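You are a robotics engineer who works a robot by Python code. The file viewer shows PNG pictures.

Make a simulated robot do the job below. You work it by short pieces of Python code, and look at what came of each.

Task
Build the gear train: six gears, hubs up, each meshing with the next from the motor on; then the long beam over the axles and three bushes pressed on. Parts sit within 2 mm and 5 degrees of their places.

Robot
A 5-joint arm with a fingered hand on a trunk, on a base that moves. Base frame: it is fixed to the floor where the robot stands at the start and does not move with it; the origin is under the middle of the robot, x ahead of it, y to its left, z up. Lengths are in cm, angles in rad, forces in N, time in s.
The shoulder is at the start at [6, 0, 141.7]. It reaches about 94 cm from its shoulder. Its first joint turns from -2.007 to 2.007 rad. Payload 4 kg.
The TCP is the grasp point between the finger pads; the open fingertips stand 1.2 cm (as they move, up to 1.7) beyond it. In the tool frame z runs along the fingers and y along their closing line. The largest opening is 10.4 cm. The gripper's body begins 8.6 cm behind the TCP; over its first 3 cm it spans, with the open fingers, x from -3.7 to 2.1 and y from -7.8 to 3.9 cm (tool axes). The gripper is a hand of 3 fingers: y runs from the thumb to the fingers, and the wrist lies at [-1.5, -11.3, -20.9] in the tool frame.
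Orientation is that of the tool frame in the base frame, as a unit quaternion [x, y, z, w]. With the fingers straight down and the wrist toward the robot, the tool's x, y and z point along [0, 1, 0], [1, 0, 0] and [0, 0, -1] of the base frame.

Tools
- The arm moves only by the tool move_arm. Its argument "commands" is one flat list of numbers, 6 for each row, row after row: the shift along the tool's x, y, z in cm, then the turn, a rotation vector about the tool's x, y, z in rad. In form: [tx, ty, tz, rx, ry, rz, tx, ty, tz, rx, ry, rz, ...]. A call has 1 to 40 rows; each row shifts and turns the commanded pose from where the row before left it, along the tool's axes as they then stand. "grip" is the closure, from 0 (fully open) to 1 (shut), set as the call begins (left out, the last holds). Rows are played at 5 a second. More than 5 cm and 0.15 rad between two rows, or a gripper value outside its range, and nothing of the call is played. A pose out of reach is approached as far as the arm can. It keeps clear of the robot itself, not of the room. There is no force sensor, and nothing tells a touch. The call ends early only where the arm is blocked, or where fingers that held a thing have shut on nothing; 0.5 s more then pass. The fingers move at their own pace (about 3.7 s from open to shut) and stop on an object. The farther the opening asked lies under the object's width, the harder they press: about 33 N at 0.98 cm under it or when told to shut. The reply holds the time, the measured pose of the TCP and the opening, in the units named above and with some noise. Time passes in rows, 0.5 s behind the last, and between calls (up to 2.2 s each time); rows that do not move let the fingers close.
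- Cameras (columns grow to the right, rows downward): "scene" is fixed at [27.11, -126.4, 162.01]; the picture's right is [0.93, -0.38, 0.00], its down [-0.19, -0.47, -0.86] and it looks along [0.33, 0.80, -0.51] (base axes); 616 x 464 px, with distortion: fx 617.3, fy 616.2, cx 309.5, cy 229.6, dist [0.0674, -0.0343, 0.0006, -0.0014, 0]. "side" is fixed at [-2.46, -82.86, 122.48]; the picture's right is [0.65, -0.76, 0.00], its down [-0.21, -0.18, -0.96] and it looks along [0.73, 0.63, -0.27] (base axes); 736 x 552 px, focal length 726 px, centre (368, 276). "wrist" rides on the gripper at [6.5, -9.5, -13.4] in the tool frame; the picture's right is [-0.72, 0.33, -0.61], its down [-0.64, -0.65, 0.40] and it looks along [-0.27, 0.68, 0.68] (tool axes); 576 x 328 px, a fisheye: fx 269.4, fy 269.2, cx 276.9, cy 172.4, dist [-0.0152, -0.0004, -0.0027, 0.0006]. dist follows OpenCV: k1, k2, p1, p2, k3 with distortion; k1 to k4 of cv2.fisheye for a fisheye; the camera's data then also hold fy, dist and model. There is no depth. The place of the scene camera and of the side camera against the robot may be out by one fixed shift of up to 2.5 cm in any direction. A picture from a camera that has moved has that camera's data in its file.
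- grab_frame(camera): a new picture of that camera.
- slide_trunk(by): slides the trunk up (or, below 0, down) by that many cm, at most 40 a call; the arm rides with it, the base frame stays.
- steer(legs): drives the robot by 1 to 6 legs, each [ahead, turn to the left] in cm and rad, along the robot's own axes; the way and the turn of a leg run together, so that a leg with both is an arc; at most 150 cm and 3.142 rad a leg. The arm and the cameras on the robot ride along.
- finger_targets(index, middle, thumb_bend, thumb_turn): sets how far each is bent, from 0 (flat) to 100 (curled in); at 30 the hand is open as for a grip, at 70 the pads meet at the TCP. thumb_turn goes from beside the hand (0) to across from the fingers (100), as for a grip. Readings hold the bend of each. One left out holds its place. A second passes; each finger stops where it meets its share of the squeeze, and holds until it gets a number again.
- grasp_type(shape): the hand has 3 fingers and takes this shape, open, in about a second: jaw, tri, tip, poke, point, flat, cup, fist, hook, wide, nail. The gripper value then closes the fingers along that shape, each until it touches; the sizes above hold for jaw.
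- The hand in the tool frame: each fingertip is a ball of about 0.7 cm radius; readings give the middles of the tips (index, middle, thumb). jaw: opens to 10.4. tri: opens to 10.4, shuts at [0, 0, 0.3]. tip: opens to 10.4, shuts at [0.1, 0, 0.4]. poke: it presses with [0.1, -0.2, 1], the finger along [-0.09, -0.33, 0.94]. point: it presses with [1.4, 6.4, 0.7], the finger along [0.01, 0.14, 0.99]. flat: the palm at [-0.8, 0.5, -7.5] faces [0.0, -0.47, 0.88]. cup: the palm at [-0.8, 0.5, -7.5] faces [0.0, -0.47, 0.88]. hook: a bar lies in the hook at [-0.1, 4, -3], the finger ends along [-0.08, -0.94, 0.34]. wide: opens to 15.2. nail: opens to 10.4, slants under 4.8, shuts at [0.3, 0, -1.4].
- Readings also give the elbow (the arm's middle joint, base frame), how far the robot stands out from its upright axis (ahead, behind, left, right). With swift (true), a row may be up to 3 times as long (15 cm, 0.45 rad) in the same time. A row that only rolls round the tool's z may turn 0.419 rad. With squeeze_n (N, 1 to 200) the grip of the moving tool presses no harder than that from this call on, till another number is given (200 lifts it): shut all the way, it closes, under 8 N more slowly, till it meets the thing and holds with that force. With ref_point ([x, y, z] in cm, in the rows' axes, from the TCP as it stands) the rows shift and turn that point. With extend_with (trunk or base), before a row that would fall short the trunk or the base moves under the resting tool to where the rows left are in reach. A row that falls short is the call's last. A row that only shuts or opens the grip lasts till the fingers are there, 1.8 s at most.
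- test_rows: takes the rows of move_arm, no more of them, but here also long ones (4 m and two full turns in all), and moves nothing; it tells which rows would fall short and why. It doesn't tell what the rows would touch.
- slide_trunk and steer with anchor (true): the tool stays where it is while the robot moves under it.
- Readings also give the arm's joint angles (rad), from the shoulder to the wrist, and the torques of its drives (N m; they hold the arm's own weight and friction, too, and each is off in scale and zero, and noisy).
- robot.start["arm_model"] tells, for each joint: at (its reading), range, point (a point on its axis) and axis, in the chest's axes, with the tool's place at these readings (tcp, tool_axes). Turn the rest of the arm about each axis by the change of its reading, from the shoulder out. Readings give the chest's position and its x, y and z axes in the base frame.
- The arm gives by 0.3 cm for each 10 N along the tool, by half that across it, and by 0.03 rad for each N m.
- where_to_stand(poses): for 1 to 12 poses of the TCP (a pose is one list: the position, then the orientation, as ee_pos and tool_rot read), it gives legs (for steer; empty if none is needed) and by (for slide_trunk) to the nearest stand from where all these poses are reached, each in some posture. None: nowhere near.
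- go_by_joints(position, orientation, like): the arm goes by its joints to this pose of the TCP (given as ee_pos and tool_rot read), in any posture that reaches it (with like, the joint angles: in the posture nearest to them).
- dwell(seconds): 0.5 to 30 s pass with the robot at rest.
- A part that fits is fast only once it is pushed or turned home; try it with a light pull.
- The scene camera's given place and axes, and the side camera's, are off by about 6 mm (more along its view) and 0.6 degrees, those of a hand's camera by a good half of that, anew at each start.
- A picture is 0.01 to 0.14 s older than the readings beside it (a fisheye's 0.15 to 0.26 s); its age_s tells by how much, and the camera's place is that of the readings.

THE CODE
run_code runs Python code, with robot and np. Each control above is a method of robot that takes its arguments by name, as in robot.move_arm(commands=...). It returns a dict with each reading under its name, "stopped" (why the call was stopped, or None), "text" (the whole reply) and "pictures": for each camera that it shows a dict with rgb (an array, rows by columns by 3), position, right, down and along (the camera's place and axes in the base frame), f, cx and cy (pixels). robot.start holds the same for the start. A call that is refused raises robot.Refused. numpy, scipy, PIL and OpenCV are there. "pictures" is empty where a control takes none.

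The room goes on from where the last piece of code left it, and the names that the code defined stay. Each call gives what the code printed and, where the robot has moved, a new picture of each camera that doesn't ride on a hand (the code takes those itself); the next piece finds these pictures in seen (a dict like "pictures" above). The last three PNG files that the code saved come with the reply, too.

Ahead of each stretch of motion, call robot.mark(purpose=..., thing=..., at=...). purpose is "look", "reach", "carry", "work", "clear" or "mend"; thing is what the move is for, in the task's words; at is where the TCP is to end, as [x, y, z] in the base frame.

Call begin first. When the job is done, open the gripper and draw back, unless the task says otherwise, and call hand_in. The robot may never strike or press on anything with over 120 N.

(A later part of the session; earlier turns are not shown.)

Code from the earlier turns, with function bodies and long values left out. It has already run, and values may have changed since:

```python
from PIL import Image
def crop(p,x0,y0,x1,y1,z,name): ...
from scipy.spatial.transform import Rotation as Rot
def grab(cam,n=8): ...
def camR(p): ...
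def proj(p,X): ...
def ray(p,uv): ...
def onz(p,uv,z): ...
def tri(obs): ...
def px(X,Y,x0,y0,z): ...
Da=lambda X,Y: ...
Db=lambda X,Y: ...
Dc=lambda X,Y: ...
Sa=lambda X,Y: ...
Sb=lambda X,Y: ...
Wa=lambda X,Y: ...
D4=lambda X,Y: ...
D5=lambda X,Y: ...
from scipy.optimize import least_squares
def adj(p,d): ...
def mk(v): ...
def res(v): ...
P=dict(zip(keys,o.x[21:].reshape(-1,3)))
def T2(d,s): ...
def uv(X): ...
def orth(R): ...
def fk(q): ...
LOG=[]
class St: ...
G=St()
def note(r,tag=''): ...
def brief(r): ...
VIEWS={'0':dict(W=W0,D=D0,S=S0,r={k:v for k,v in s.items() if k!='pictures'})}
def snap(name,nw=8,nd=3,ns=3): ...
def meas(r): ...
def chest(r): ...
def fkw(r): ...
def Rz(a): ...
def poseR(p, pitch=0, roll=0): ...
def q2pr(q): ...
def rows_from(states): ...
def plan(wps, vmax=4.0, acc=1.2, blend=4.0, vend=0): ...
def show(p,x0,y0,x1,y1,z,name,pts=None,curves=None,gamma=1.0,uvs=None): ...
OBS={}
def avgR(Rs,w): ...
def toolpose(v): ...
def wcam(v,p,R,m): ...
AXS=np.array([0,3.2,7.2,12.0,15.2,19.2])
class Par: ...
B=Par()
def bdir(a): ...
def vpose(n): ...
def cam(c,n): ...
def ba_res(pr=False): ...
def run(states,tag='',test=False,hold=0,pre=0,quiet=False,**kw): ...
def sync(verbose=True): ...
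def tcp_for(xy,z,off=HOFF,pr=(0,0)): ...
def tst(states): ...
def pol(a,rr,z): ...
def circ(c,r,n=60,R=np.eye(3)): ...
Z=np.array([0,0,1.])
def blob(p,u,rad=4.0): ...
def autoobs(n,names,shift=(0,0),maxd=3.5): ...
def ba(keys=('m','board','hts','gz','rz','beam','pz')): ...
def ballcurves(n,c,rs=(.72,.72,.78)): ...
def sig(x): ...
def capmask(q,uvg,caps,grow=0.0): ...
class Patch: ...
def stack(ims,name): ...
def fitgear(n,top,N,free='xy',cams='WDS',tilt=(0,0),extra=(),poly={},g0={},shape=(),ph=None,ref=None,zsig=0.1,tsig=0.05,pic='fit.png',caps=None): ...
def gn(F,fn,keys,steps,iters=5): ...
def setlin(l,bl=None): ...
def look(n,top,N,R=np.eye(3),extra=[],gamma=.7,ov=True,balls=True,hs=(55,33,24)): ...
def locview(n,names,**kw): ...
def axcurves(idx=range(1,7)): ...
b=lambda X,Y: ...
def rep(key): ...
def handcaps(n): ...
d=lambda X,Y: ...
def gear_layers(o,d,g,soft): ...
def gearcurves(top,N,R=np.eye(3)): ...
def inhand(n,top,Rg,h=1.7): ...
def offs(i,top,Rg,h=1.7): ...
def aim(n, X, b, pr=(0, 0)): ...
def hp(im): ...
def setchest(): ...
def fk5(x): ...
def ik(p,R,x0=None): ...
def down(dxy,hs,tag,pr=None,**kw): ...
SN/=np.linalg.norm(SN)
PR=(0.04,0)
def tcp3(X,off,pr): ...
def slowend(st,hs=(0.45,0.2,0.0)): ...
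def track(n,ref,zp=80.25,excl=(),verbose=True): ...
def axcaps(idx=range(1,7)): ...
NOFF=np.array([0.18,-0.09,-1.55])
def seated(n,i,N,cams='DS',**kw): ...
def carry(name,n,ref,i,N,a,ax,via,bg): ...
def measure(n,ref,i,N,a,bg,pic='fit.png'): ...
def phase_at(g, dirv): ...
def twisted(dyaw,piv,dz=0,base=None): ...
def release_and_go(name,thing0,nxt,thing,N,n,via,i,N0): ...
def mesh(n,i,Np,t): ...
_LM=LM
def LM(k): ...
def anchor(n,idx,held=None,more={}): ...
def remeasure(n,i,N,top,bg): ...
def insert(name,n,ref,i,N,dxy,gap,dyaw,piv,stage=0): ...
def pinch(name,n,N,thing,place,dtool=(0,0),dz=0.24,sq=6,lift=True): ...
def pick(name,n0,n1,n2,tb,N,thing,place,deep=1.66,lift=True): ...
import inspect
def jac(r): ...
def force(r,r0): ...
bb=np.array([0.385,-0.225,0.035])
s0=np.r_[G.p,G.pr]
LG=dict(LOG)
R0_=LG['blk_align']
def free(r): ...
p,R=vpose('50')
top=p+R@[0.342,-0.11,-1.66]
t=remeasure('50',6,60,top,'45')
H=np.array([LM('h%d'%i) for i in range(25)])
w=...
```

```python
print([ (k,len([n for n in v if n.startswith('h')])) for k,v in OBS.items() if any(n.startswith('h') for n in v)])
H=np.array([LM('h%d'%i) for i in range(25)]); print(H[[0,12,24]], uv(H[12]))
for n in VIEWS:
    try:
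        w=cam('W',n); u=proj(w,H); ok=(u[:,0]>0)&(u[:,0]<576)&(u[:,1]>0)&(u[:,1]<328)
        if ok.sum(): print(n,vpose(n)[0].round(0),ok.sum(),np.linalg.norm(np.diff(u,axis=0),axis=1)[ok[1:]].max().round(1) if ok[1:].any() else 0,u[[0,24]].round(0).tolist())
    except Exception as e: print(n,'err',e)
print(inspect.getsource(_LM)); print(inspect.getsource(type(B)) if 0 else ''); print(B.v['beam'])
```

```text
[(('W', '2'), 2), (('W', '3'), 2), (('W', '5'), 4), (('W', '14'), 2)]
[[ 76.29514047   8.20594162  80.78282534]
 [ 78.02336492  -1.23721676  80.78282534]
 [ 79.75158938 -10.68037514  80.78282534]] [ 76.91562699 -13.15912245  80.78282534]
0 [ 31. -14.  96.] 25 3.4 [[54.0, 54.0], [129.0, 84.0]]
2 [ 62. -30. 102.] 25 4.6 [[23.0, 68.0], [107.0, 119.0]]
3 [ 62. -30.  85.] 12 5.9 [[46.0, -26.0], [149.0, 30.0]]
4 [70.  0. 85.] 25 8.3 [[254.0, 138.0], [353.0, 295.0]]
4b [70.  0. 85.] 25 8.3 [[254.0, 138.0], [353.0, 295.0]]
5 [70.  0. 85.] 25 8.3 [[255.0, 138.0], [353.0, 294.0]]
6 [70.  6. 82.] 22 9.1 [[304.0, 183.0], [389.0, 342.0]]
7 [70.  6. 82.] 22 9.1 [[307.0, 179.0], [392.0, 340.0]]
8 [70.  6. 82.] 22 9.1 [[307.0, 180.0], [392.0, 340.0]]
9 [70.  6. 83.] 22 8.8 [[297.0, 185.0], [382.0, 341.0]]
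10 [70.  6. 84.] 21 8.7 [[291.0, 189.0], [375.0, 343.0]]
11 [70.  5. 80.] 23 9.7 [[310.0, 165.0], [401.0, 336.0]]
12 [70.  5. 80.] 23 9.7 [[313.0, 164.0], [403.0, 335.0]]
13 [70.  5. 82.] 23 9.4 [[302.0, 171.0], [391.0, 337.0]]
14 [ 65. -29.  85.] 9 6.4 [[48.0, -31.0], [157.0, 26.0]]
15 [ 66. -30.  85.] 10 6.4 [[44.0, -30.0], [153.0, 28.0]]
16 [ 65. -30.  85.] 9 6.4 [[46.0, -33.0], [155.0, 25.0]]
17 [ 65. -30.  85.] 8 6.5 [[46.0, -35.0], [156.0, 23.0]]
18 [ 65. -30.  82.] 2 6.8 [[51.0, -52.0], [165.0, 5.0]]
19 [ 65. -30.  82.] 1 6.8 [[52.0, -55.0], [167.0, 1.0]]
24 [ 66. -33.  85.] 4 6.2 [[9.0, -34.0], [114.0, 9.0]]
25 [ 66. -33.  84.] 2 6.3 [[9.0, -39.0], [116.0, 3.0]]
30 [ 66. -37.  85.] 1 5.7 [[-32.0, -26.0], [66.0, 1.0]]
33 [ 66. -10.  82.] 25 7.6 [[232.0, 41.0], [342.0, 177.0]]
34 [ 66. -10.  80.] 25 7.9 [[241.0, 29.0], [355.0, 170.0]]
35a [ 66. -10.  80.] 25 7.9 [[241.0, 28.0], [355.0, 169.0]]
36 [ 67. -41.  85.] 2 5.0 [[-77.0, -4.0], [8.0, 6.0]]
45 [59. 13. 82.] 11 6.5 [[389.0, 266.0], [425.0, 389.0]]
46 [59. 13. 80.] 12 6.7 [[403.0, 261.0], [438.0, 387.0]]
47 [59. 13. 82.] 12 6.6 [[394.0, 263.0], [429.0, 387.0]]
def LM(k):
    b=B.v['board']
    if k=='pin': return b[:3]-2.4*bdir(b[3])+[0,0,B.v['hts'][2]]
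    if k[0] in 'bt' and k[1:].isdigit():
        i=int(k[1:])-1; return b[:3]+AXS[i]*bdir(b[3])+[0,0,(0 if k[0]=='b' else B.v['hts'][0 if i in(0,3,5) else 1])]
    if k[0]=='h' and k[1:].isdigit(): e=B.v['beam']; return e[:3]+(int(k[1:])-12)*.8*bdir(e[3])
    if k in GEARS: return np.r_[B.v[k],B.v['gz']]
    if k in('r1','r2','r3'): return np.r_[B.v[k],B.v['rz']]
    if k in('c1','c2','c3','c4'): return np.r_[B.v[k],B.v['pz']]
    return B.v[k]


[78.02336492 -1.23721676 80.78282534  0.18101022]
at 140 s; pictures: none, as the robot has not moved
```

```python
show(cam('W','33'),190,10,370,200,7,'a.png')
i1=show(cam('W','46'),370,245,450,328,8,None); i2=show(cam('W','5'),230,115,310,198,8,None)
Image.fromarray(np.hstack([i1,i2])).save('b.png')
show(cam('D','45'),250,280,390,360,10,'c.png')
```

```text
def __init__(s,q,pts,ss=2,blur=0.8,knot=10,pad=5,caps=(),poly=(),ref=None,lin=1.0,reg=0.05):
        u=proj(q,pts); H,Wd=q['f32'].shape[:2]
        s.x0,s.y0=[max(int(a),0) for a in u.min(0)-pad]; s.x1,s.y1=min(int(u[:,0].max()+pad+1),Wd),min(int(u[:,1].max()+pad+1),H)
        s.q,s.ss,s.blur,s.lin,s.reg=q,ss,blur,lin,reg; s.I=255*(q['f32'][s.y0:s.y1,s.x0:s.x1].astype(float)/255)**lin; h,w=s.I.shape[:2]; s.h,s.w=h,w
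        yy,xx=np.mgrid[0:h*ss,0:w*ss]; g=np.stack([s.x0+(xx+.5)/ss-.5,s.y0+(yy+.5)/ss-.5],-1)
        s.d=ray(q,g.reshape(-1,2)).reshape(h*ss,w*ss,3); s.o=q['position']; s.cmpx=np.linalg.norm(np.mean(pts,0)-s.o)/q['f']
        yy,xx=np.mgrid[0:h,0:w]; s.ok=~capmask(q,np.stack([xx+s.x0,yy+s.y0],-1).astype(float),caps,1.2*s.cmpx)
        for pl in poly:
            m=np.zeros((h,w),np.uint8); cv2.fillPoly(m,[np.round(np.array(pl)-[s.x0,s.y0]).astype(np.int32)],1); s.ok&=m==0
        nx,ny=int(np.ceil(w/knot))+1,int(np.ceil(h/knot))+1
at 140 s; pictures: a.png, b.png, c.png
```

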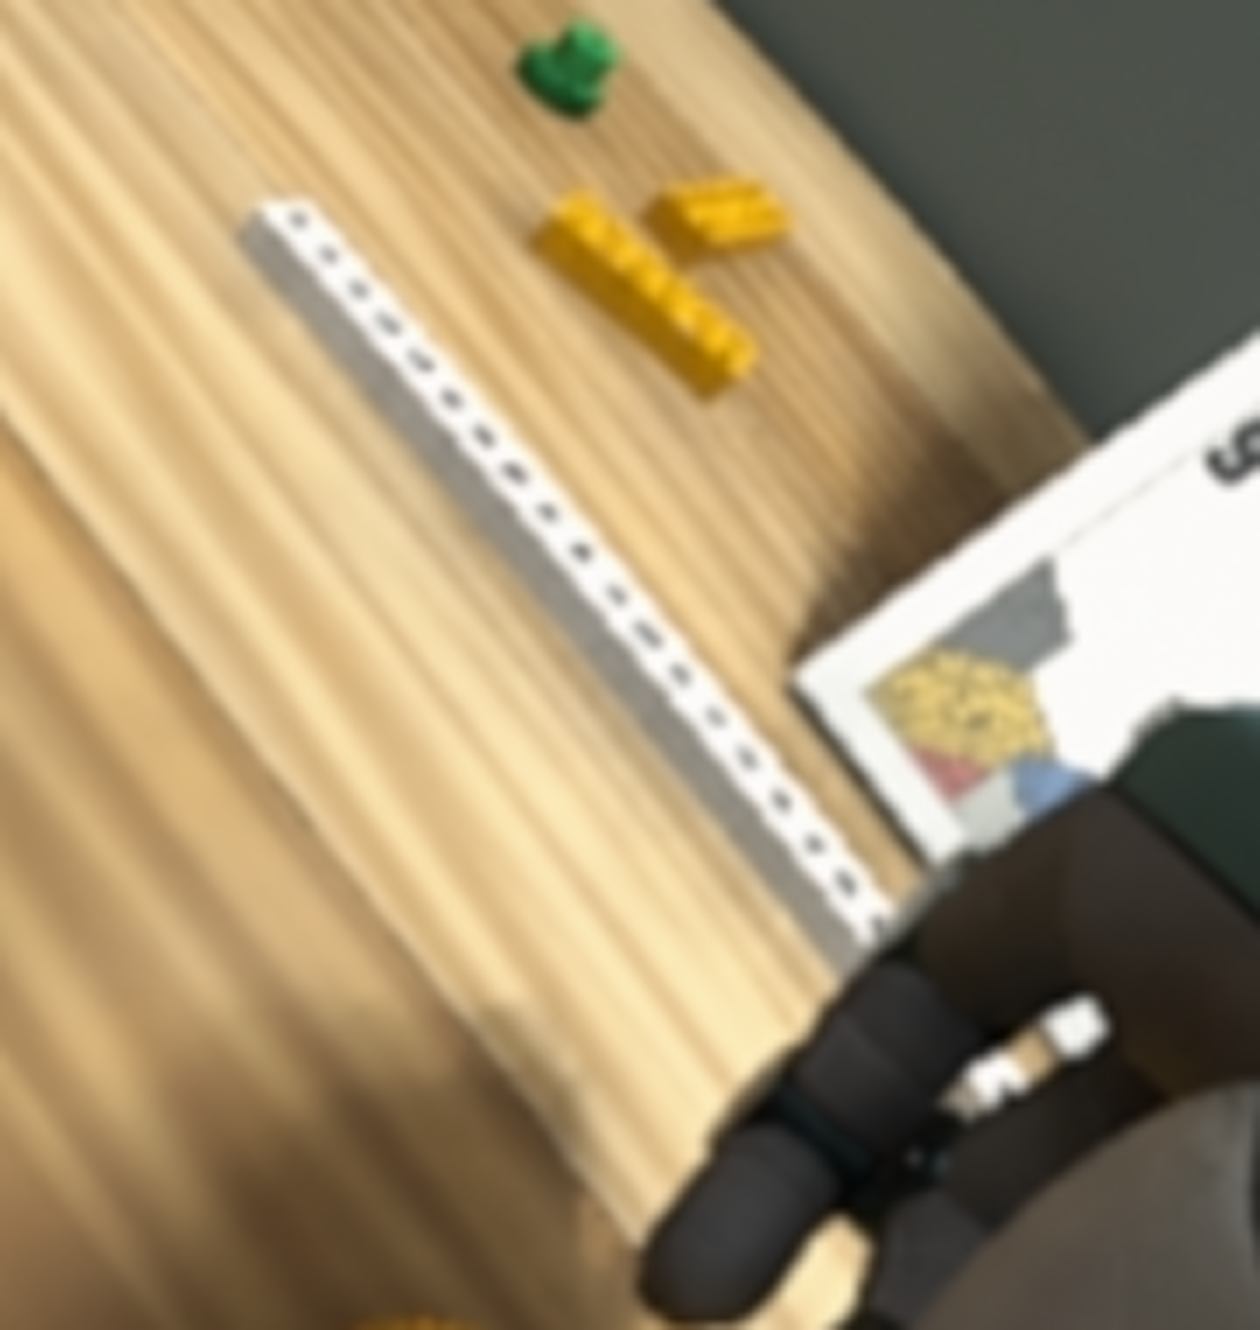

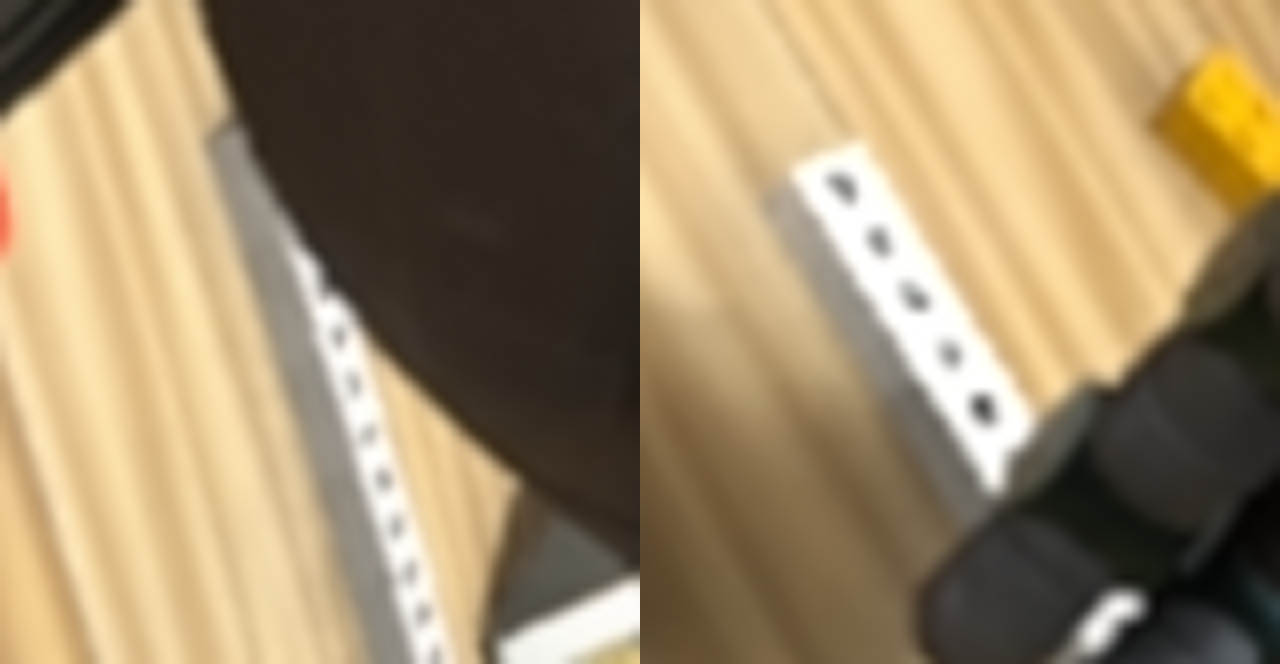

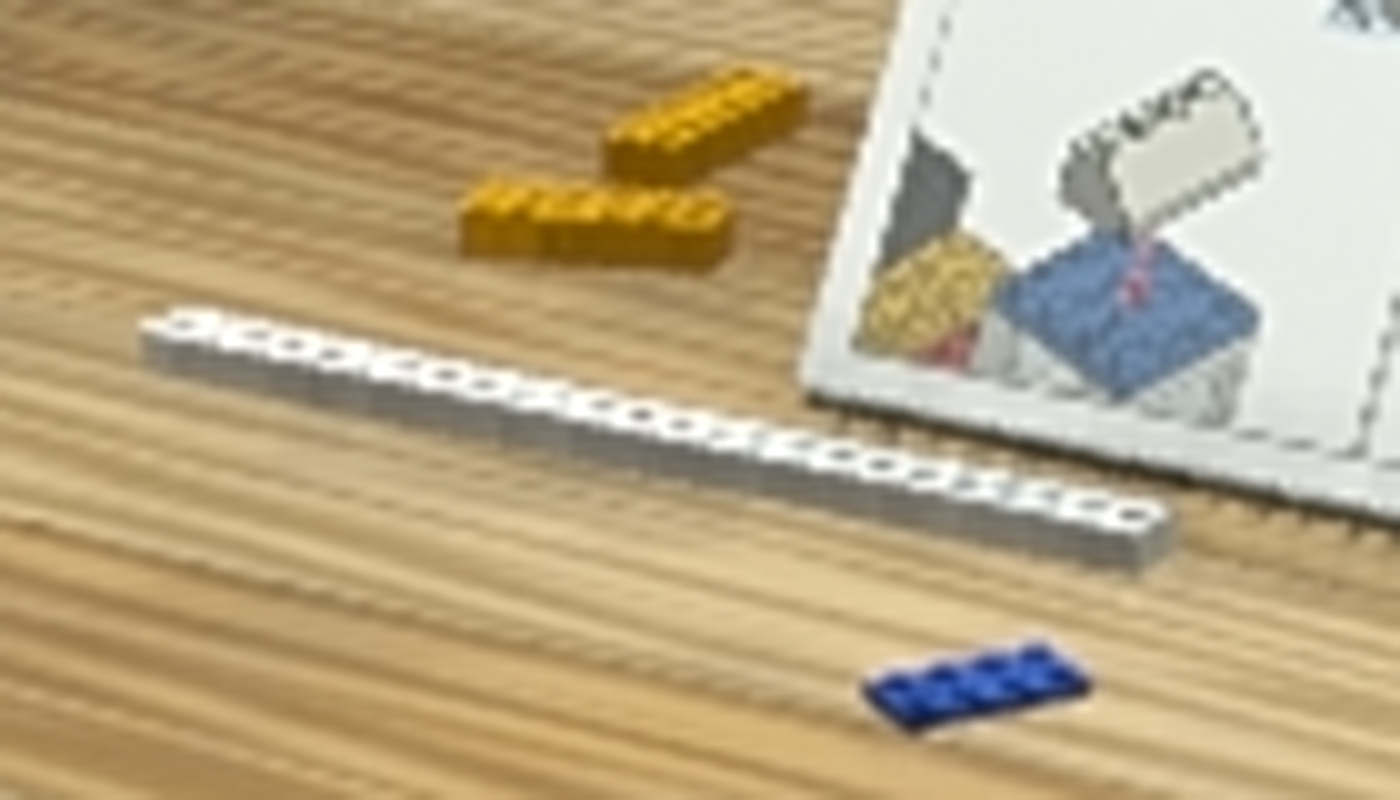

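```python
BG=dict(L=20.2,W=1.15,H=0.78,ro=0.26)
def beam_layers(o,d,g,soft):
    def pl(ax,val):
        t=(val-o[ax])/d[...,ax]; return o+t[...,None]*d,t
    T,t=pl(2,0.); s=soft*t/np.linalg.norm(o); L2,W2,Hh=g['L']/2,g['W']/2,g['H']
    top=sig((L2-abs(T[...,0]))/s)*sig((W2-abs(T[...,1]))/s)
    xi=np.clip(np.round(T[...,0]/.8),-12,12)*.8; hole=sig((g['ro']-np.hypot(T[...,0]-xi,T[...,1]))/s)
    S_,t=pl(1,np.sign(o[1])*W2); s=abs(soft*t/np.linalg.norm(o)); side=sig((L2-abs(S_[...,0]))/s)*sig((S_[...,2]+Hh)/s)*(S_[...,2]<0.3)*(t>0)
    side=np.minimum(side,1-top); out=dict(top=top-hole,hole=hole,side=side); cov=top+side
    if abs(o[0])>L2:
        E,t=pl(0,np.sign(o[0])*L2); s=abs(soft*t/np.linalg.norm(o)); end=sig((W2-abs(E[...,1]))/s)*sig((E[...,2]+Hh)/s)*sig(-E[...,2]/s)*(t>0)
        out['end']=np.minimum(end,1-cov); cov=cov+out['end']
    out['bg']=np.clip(1-cov,0,1); return out
def beamR(yaw,t=(0,0)):
    e=bdir(yaw); return np.stack([e,np.cross(Z,e),Z],1)@Rot.from_rotvec([t[0],t[1],0]).as_matrix()
def beamcurves(p,R,g=None,holes=True):
    g=g or BG; L2,W2=g['L']/2,g['W']/2; ln=lambda a,b,n:np.linspace(a,b,n)
    cs=[ln([-L2,y,z],[L2,y,z],60) for y,z in((-W2,0),(W2,0),(-W2,-g['H']))]+[ln([x,-W2,0],[x,W2,0],6) for x in(-L2,L2)]+[ln([x,-W2,0],[x,-W2,-g['H']],5) for x in(-L2,L2)]+[ln([L2,-W2,-g['H']],[L2,W2,-g['H']],6)]
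    if holes: cs+=[circ(np.array([a-9.6,0,0]),g['ro'])[::4] for a in AXS]
    return [p+c@R.T for c in cs]
def fitbeam(views,p,yaw,tilt=(0,0),free=('xy','yaw'),shape=(),caps=None,extra=(),poly={},ref=None,zsig=.1,tsig=.05,pic='fit.png',it=3):
    g=dict(BG); p=np.array(p,float); pts=np.vstack(beamcurves(p,beamR(yaw,tilt)))
    PS={(c,n):Patch(cam(c,n),pts,ss=2,blur=.5,knot=dict(W=16,D=9,S=8)[c],caps=(handcaps(n) if caps is None else list(caps))+list(extra),poly=poly.get(c,poly.get((c,n),())),ref=None if ref is None or c=='W' else VIEWS[ref][c]['f32']) for c,n in views}
    F=Par(); F.add('xy',p[:2],[1,1]); F.add('z',p[2:],[zsig]); F.add('yaw',[yaw]); F.add('rl',tilt[:1],[tsig]); F.add('pt',tilt[1:],[tsig])
    for k in shape: F.add(k,[g[k]],[.2])
    cur=lambda:(np.r_[F.v['xy'],F.v['z']],beamR(F.v['yaw'][0],(F.v['rl'][0],F.v['pt'][0])),dict(g,**{k:F.v[k][0] for k in shape}))
    for P_ in PS.values(): P_.fit(beam_layers,*cur()); P_.reweight(5)
    fn=lambda:np.concatenate([P_.fit(beam_layers,*cur())/P_.sc/4 for P_ in PS.values()]); keys=list(free)+list(shape)
    for i in range(it):
        gn(F,fn,keys,dict(yaw=0.0005,rl=0.003,pt=0.0005),4)
        for P_ in PS.values(): P_.reweight()
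    print('fit',{k:(F.v[k].round(4).tolist(),F.sd[k].round(4).tolist()) for k in keys},{c:round(float(P_.sc),1) for c,P_ in PS.items()})
    if pic: stack([P_.pic(H=min(int(600*P_.h/P_.w),520)) for P_ in PS.values()],pic)
    p,R,g=cur(); return p,F.v['yaw'][0],(F.v['rl'][0],F.v['pt'][0]),g
import time; t0=time.time()
bm=fitbeam([('W','33'),('W','5'),('D','45'),('S','45')],LM('h12'),0.181,free=('xy','z','yaw'),shape=('L','W','H','ro'),poly={('W','33'):[px(np.array([760,1260,1260,600,780,900,920]),np.array([650,300,1330,1330,1000,880,860]),190,10,7).reshape(2,-1).T if 0 else np.array([[298,103],[370,50],[370,200],[275,200],[301,152],[318,135]])],('W','5'):[np.array([[272,178],[295,155],[400,150],[400,328],[255,328]])]})
print(time.time()-t0)
```

```text
fit {'xy': ([77.995, -1.2386], [0.0088, 0.0047]), 'z': ([80.807], [0.0055]), 'yaw': ([0.1818], [0.0005]), 'L': ([20.0927], [0.0203]), 'W': ([1.3604], [0.0061]), 'H': ([0.7562], [0.0077]), 'ro': ([0.2109], [0.0043])} {('W', '33'): 7.8, ('W', '5'): 7.5, ('D', '45'): 14.8, ('S', '45'): 6.1}
5.352381467819214
at 140 s; pictures: fit.png
```

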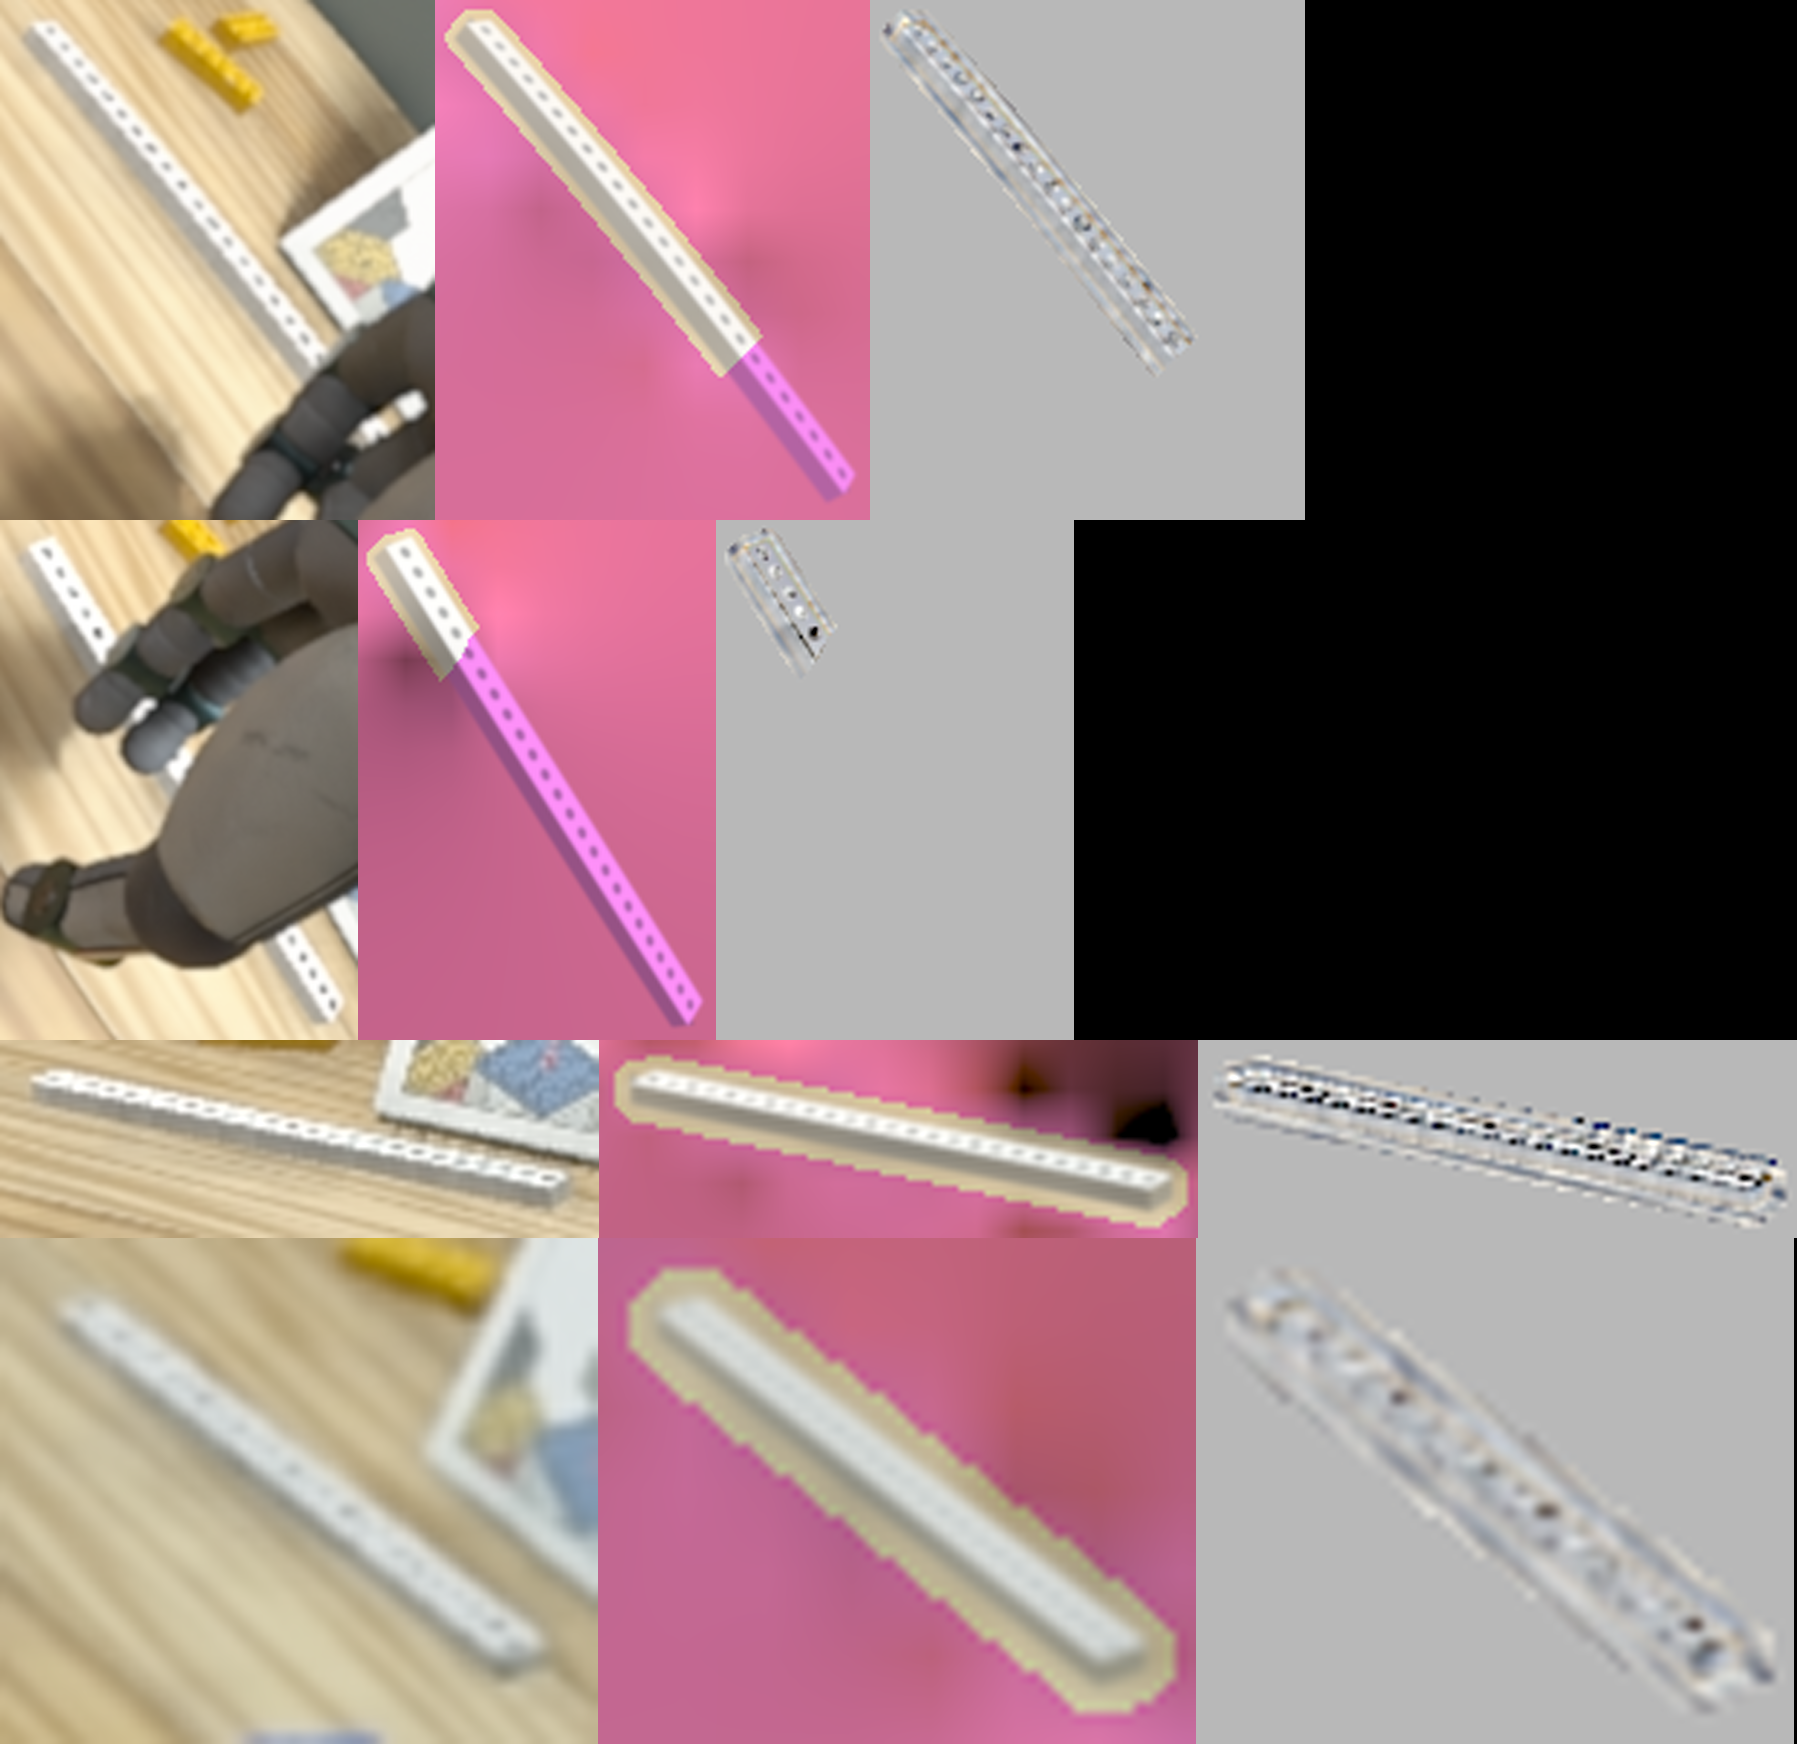

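```python
BG.update(L=20.08,W=1.33,H=0.77,ro=0.22)
def grid(n,x):
    p,R=vpose(n); cs=[np.linspace([x,y,1],[x,y,-12],53) for y in (-4,0,4,5,6)]+[np.linspace([x,-5,z],[x,7,z],49) for z in (0,-2,-4,-6,-8)]
    return [p+c@R.T for c in cs]
ims=[]
for c,n,h,z in [('S','33',36,10),('S','34',36,10),('D','49',60,6),('D','33',45,8)]:
    p,R=vpose(n); u=proj(cam(c,n),p+R@[0,1,-4])[0].round()
    ims.append(show(cam(c,n),u[0]-h,u[1]-h,u[0]+h,u[1]+h,z,None,curves=grid(n,-1.2),gamma=.6))
Image.fromarray(np.vstack([np.hstack(ims[:2]),np.hstack(ims[2:])])).save('a.png')
c_,Rc_=chest(G.r)
def box(x0,x1,y0,y1,z0,z1,c=c_,Rc=Rc_):
    cs=[]
    for z in (z0,z1): cs+=[np.linspace([x0,y,z],[x1,y,z],30) for y in(y0,y1)]+[np.linspace([x,y0,z],[x,y1,z],30) for x in(x0,x1)]
    return [c+q@Rc.T for q in cs]
bx=box(-15,18,-16,16,-18,-10)
i1=show(cam('D','50'),0,0,400,330,2,None,curves=bx); i2=show(cam('S','50'),0,0,400,330,2,None,curves=bx)
Image.fromarray(np.hstack([i1,i2])).save('b.png')
```

```text
at 140 s; pictures: a.png, b.png
```

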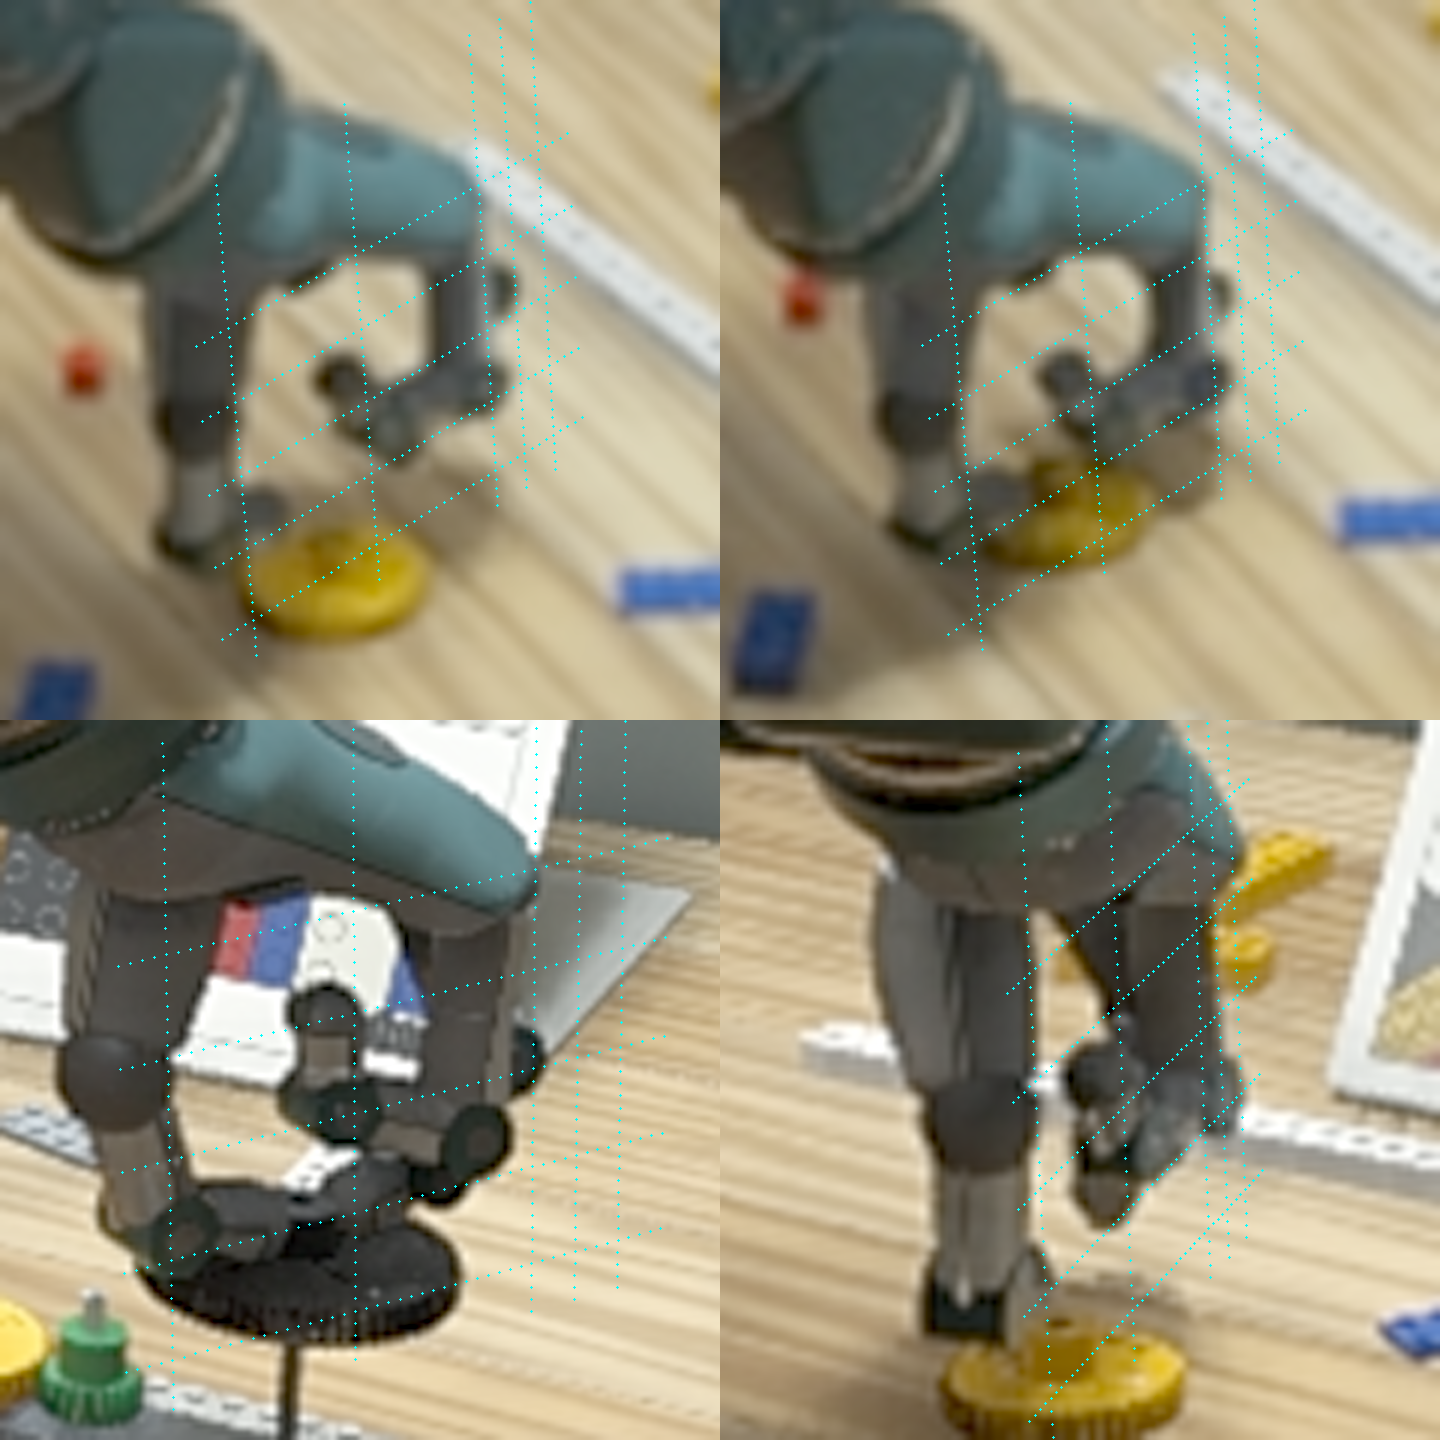

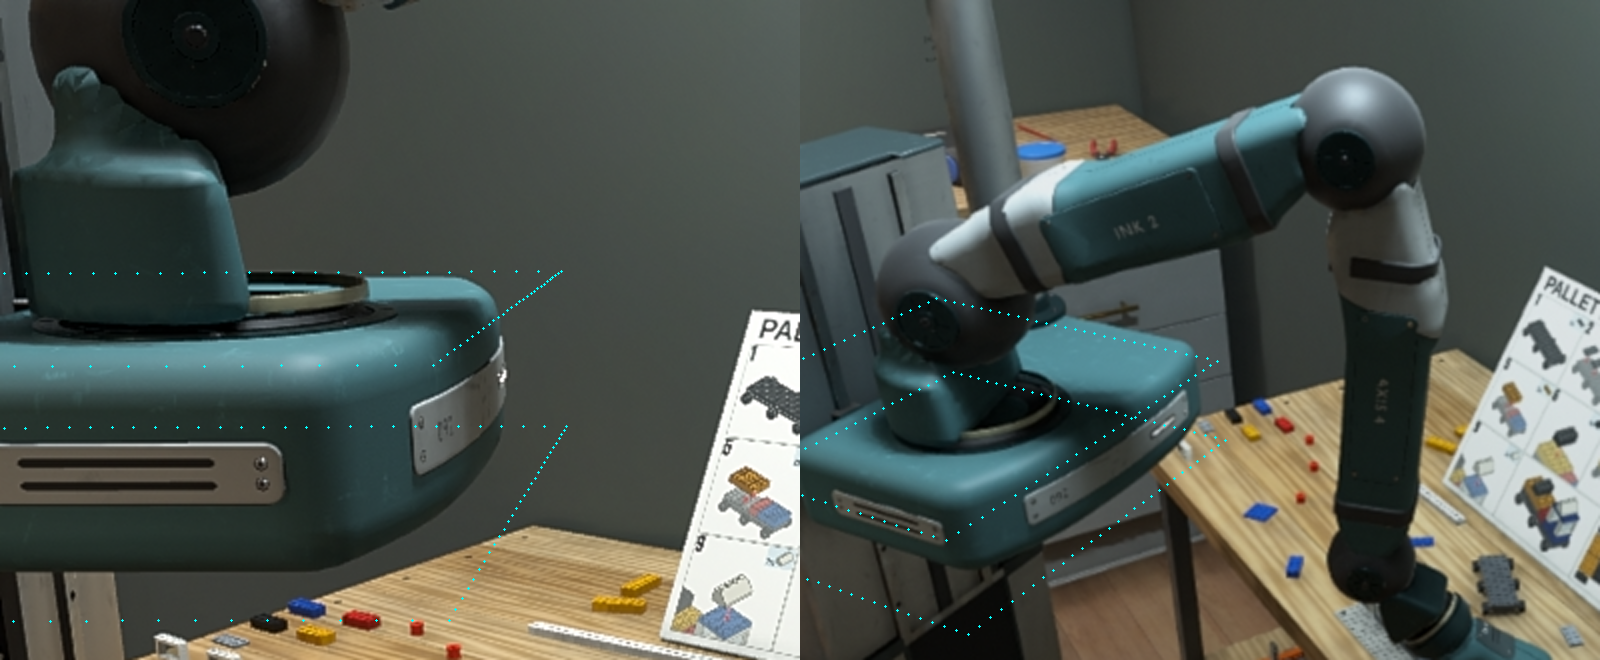

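```python
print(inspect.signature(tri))
ims=[]
def knuck(n,y,z,r=0.75,xs=(-1.7,-0.35)):
    p,R=vpose(n); th=np.linspace(0,2*np.pi,25)
    return [p+np.stack([np.full(25,x),y+r*np.cos(th),z+r*np.sin(th)],1)@R.T for x in xs]
for c,n,h,z,yz in [('S','33',20,12,(3.35,-2.85)),('S','34',20,12,(3.25,-2.85)),('D','49',30,8,(2.6,-2.9)),('D','33',24,10,(3.35,-2.85)),('D','34',24,10,(3.25,-2.85)),('D','46',24,10,(3.25,-2.85))]:
    p,R=vpose(n); u=proj(cam(c,n),p+R@[-1,2.5,-3])[0].round()
    ims.append(show(cam(c,n),u[0]-h,u[1]-h,u[0]+h,u[1]+h,z,None,curves=knuck(n,*yz),gamma=.6))
Image.fromarray(np.vstack([np.hstack(ims[:3]),np.hstack(ims[3:])])).save('a.png')
def tri2(obs):
    A=np.zeros((3,3));b=np.zeros(3)
    for q,u in obs:
        d=ray(q,np.array([u],float))[0]; d/=np.linalg.norm(d); M=(np.eye(3)-np.outer(d,d))*(q['f']/np.linalg.norm(q['position']-[80,0,80]))**2; A+=M; b+=M@q['position']
    X=np.linalg.solve(A,b); print(X.round(2),uv(X).round(2),[(proj(q,X)[0]-u).round(1) for q,u in obs]); return X
SC=tri2([(cam('W','33'),px(793,680,190,10,7)),(cam('D','45'),px(802,386,250,280,10)),(cam('W','46'),px(498,643,370,245,8))])
print(SN,P['sgBR'],(SC-P['sgBR'])@SN,{k:v for k,v in P.items() if k.startswith('sg')})
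print(beamR(0.1818).T@(SC-bm[0]))
```

```text
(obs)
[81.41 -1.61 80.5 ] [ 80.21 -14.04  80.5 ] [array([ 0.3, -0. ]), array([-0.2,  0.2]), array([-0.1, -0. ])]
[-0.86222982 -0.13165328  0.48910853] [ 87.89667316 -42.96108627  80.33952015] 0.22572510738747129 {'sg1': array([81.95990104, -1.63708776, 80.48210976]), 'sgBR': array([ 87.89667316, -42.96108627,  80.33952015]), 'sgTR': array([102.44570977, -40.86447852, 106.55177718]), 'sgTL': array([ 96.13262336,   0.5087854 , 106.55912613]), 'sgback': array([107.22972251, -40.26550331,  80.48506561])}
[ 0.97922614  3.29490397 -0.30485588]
at 140 s; pictures: a.png
```

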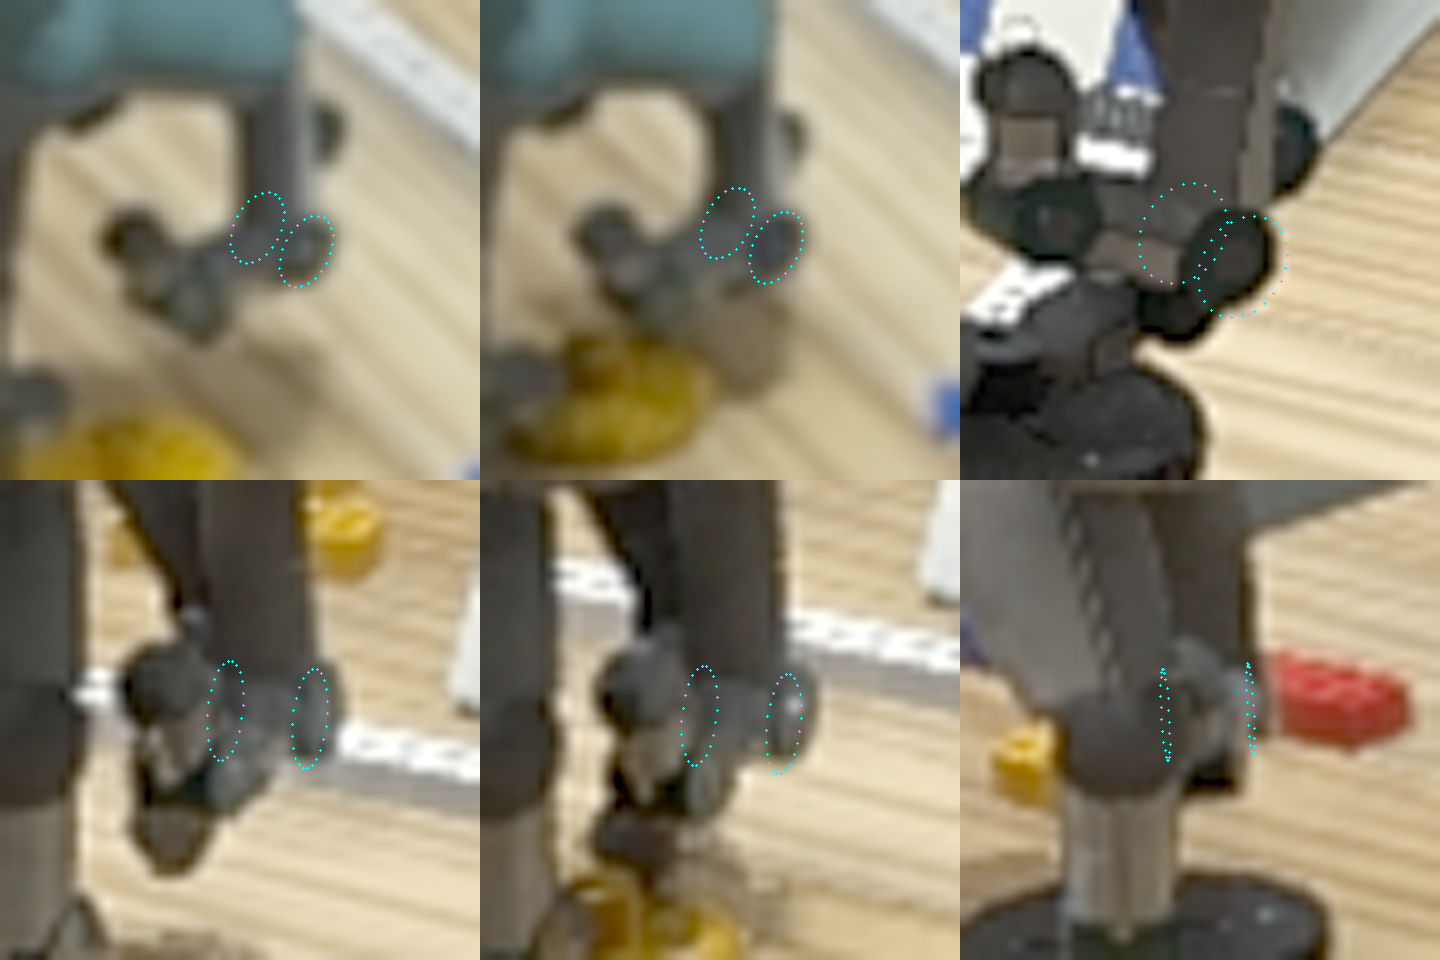

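```python
def base_now(): return np.array(G.r['robot x, y, heading'],float)
def drive(b,legs):
    b=np.array(b,float)
    for s,t in legs:
        c=s*np.sinc(t/2/np.pi); b=b+[c*np.cos(b[2]+t/2),c*np.sin(b[2]+t/2),t]
    return b
b0=base_now(); SHO=Rz(b0[2])[:2,:2].T@(G.sh-b0[:2]); print('shoulder in base',SHO)
def sh_of(b): return b[:2]+Rz(b[2])[:2,:2]@SHO
def yaw_at(b,X,off,pr):
    s0=G.sh.copy(); G.sh=sh_of(b); w=tcp3(X,off,pr); R=poseR(w[:3],*pr); rad=np.linalg.norm(w[:2]-G.sh); G.sh=s0
    return np.arctan2(-R[0,0],R[1,0]),rad
BOFF=np.array([0.25,-0.1,-1.43]); PRB=(0.05,0); BC=np.r_[bm[0][:2],80.8]; AC=(LM('t1')+LM('t6'))/2
for s0,turn in [(0,-0.56),(0,-0.60),(0,-0.65),(6,-0.56),(6,-0.6)]:
    s=least_squares(lambda x:[yaw_at(drive(b0,[(-s0,0),(x[0],turn)]),BC,BOFF,PRB)[0]-0.1818],[-15.]).x[0]
    b1=drive(b0,[(-s0,0),(s,turn)]); s2=least_squares(lambda x:[yaw_at(drive(b1,[(x[0],0)]),AC,BOFF,PRB)[0]-0.1509],[30.]).x[0]; b2=drive(b1,[(s2,0)])
    print(s0,turn,'leg',round(s,2),'b1',b1.round(2),'rad',round(yaw_at(b1,BC,BOFF,PRB)[1],1),'rel',round(0.1818-b1[2],2),'| s2',round(s2,2),'b2',b2.round(2),'rad',round(yaw_at(b2,AC,BOFF,PRB)[1],1))
    u=proj(cam('D','50'),np.vstack(box(-15,15.5,-15,15,-16.5,-9,np.r_[b2[:2],124.7],Rz(b2[2])))); u=u[u[:,1]>330]; print('   chest reaches to px',u[:,0].max().round() if len(u) else None)
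    for dt in (0.5,0.6):
        b3=drive(b2,[(0,dt)]); print('   turn',dt,[(k,round(yaw_at(b3,LM(k),NOFF,PR)[0]-b3[2],2),round(yaw_at(b3,LM(k),NOFF,PR)[1],1)) for k in('r1','r2','r3','t1','t4','t6')])
```

```text
shoulder in base [ 5.73019269 -0.01708043]
0 -0.56 leg -17.67 b1 [17.72 -8.29 -1.42] rad 60.9 rel 1.6 | s2 33.65 b2 [ 22.81 -41.56  -1.42] rad 44.0
   chest reaches to px 295.0
   turn 0.5 [('r1', np.float64(1.8), np.float64(60.9)), ('r2', np.float64(1.82), np.float64(68.8)), ('r3', np.float64(1.86), np.float64(75.5)), ('t1', np.float64(1.28), np.float64(42.6)), ('t4', np.float64(1.0), np.float64(41.2)), ('t6', np.float64(0.82), np.float64(42.1))]
   turn 0.6 [('r1', np.float64(1.7), np.float64(60.3)), ('r2', np.float64(1.72), np.float64(68.2)), ('r3', np.float64(1.76), np.float64(75.0)), ('t1', np.float64(1.18), np.float64(42.0)), ('t4', np.float64(0.89), np.float64(40.8)), ('t6', np.float64(0.71), np.float64(41.7))]
0 -0.6 leg -17.61 b1 [18.08 -8.23 -1.46] rad 60.8 rel 1.64 | s2 33.68 b2 [ 21.84 -41.71  -1.46] rad 45.2
   chest reaches to px 300.0
   turn 0.5 [('r1', np.float64(1.83), np.float64(61.8)), ('r2', np.float64(1.85), np.float64(69.7)), ('r3', np.float64(1.89), np.float64(76.4)), ('t1', np.float64(1.32), np.float64(43.8)), ('t4', np.float64(1.04), np.float64(42.4)), ('t6', np.float64(0.87), np.float64(43.2))]
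   turn 0.6 [('r1', np.float64(1.73), np.float64(61.3)), ('r2', np.float64(1.75), np.float64(69.1)), ('r3', np.float64(1.79), np.float64(75.9)), ('t1', np.float64(1.22), np.float64(43.2)), ('t4', np.float64(0.93), np.float64(41.9)), ('t6', np.float64(0.76), np.float64(42.8))]
0 -0.65 leg -17.53 b1 [18.52 -8.18 -1.51] rad 60.6 rel 1.69 | s2 33.8 b2 [ 20.61 -41.91  -1.51] rad 46.8
   chest reaches to px 301.0
   turn 0.5 [('r1', np.float64(1.87), np.float64(63.0)), ('r2', np.float64(1.89), np.float64(70.9)), ('r3', np.float64(1.93), np.float64(77.6)), ('t1', np.float64(1.37), np.float64(45.3)), ('t4', np.float64(1.1), np.float64(43.9)), ('t6', np.float64(0.93), np.float64(44.7))]
   turn 0.6 [('r1', np.float64(1.77), np.float64(62.5)), ('r2', np.float64(1.79), np.float64(70.3)), ('r3', np.float64(1.83), np.float64(77.0)), ('t1', np.float64(1.26), np.float64(44.7)), ('t4', np.float64(0.99), np.float64(43.4)), ('t6', np.float64(0.83), np.float64(44.2))]
6 -0.56 leg -12.26 b1 [16.04 -8.6  -1.42] rad 62.6 rel 1.6 | s2 33.6 b2 [ 21.12 -41.81  -1.42] rad 45.7
   chest reaches to px 300.0
   turn 0.5 [('r1', np.float64(1.78), np.float64(62.1)), ('r2', np.float64(1.8), np.float64(70.0)), ('r3', np.float64(1.84), np.float64(76.7)), ('t1', np.float64(1.28), np.float64(44.2)), ('t4', np.float64(1.0), np.float64(43.0)), ('t6', np.float64(0.83), np.float64(43.8))]
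   turn 0.6 [('r1', np.float64(1.68), np.float64(61.6)), ('r2', np.float64(1.7), np.float64(69.4)), ('r3', np.float64(1.75), np.float64(76.2)), ('t1', np.float64(1.17), np.float64(43.7)), ('t4', np.float64(0.89), np.float64(42.5)), ('t6', np.float64(0.72), np.float64(43.4))]
6 -0.6 leg -12.21 b1 [16.29 -8.56 -1.46] rad 62.6 rel 1.64 | s2 33.63 b2 [ 20.04 -41.98  -1.46] rad 47.1
   chest reaches to px 291.0
   turn 0.5 [('r1', np.float64(1.81), np.float64(63.2)), ('r2', np.float64(1.83), np.float64(71.0)), ('r3', np.float64(1.87), np.float64(77.7)), ('t1', np.float64(1.31), np.float64(45.5)), ('t4', np.float64(1.04), np.float64(44.2)), ('t6', np.float64(0.88), np.float64(45.0))]
   turn 0.6 [('r1', np.float64(1.71), np.float64(62.6)), ('r2', np.float64(1.73), np.float64(70.5)), ('r3', np.float64(1.78), np.float64(77.2)), ('t1', np.float64(1.21), np.float64(45.0)), ('t4', np.float64(0.94), np.float64(43.8)), ('t6', np.float64(0.77), np.float64(44.6))]
at 140 s; pictures: none, as the robot has not moved
```

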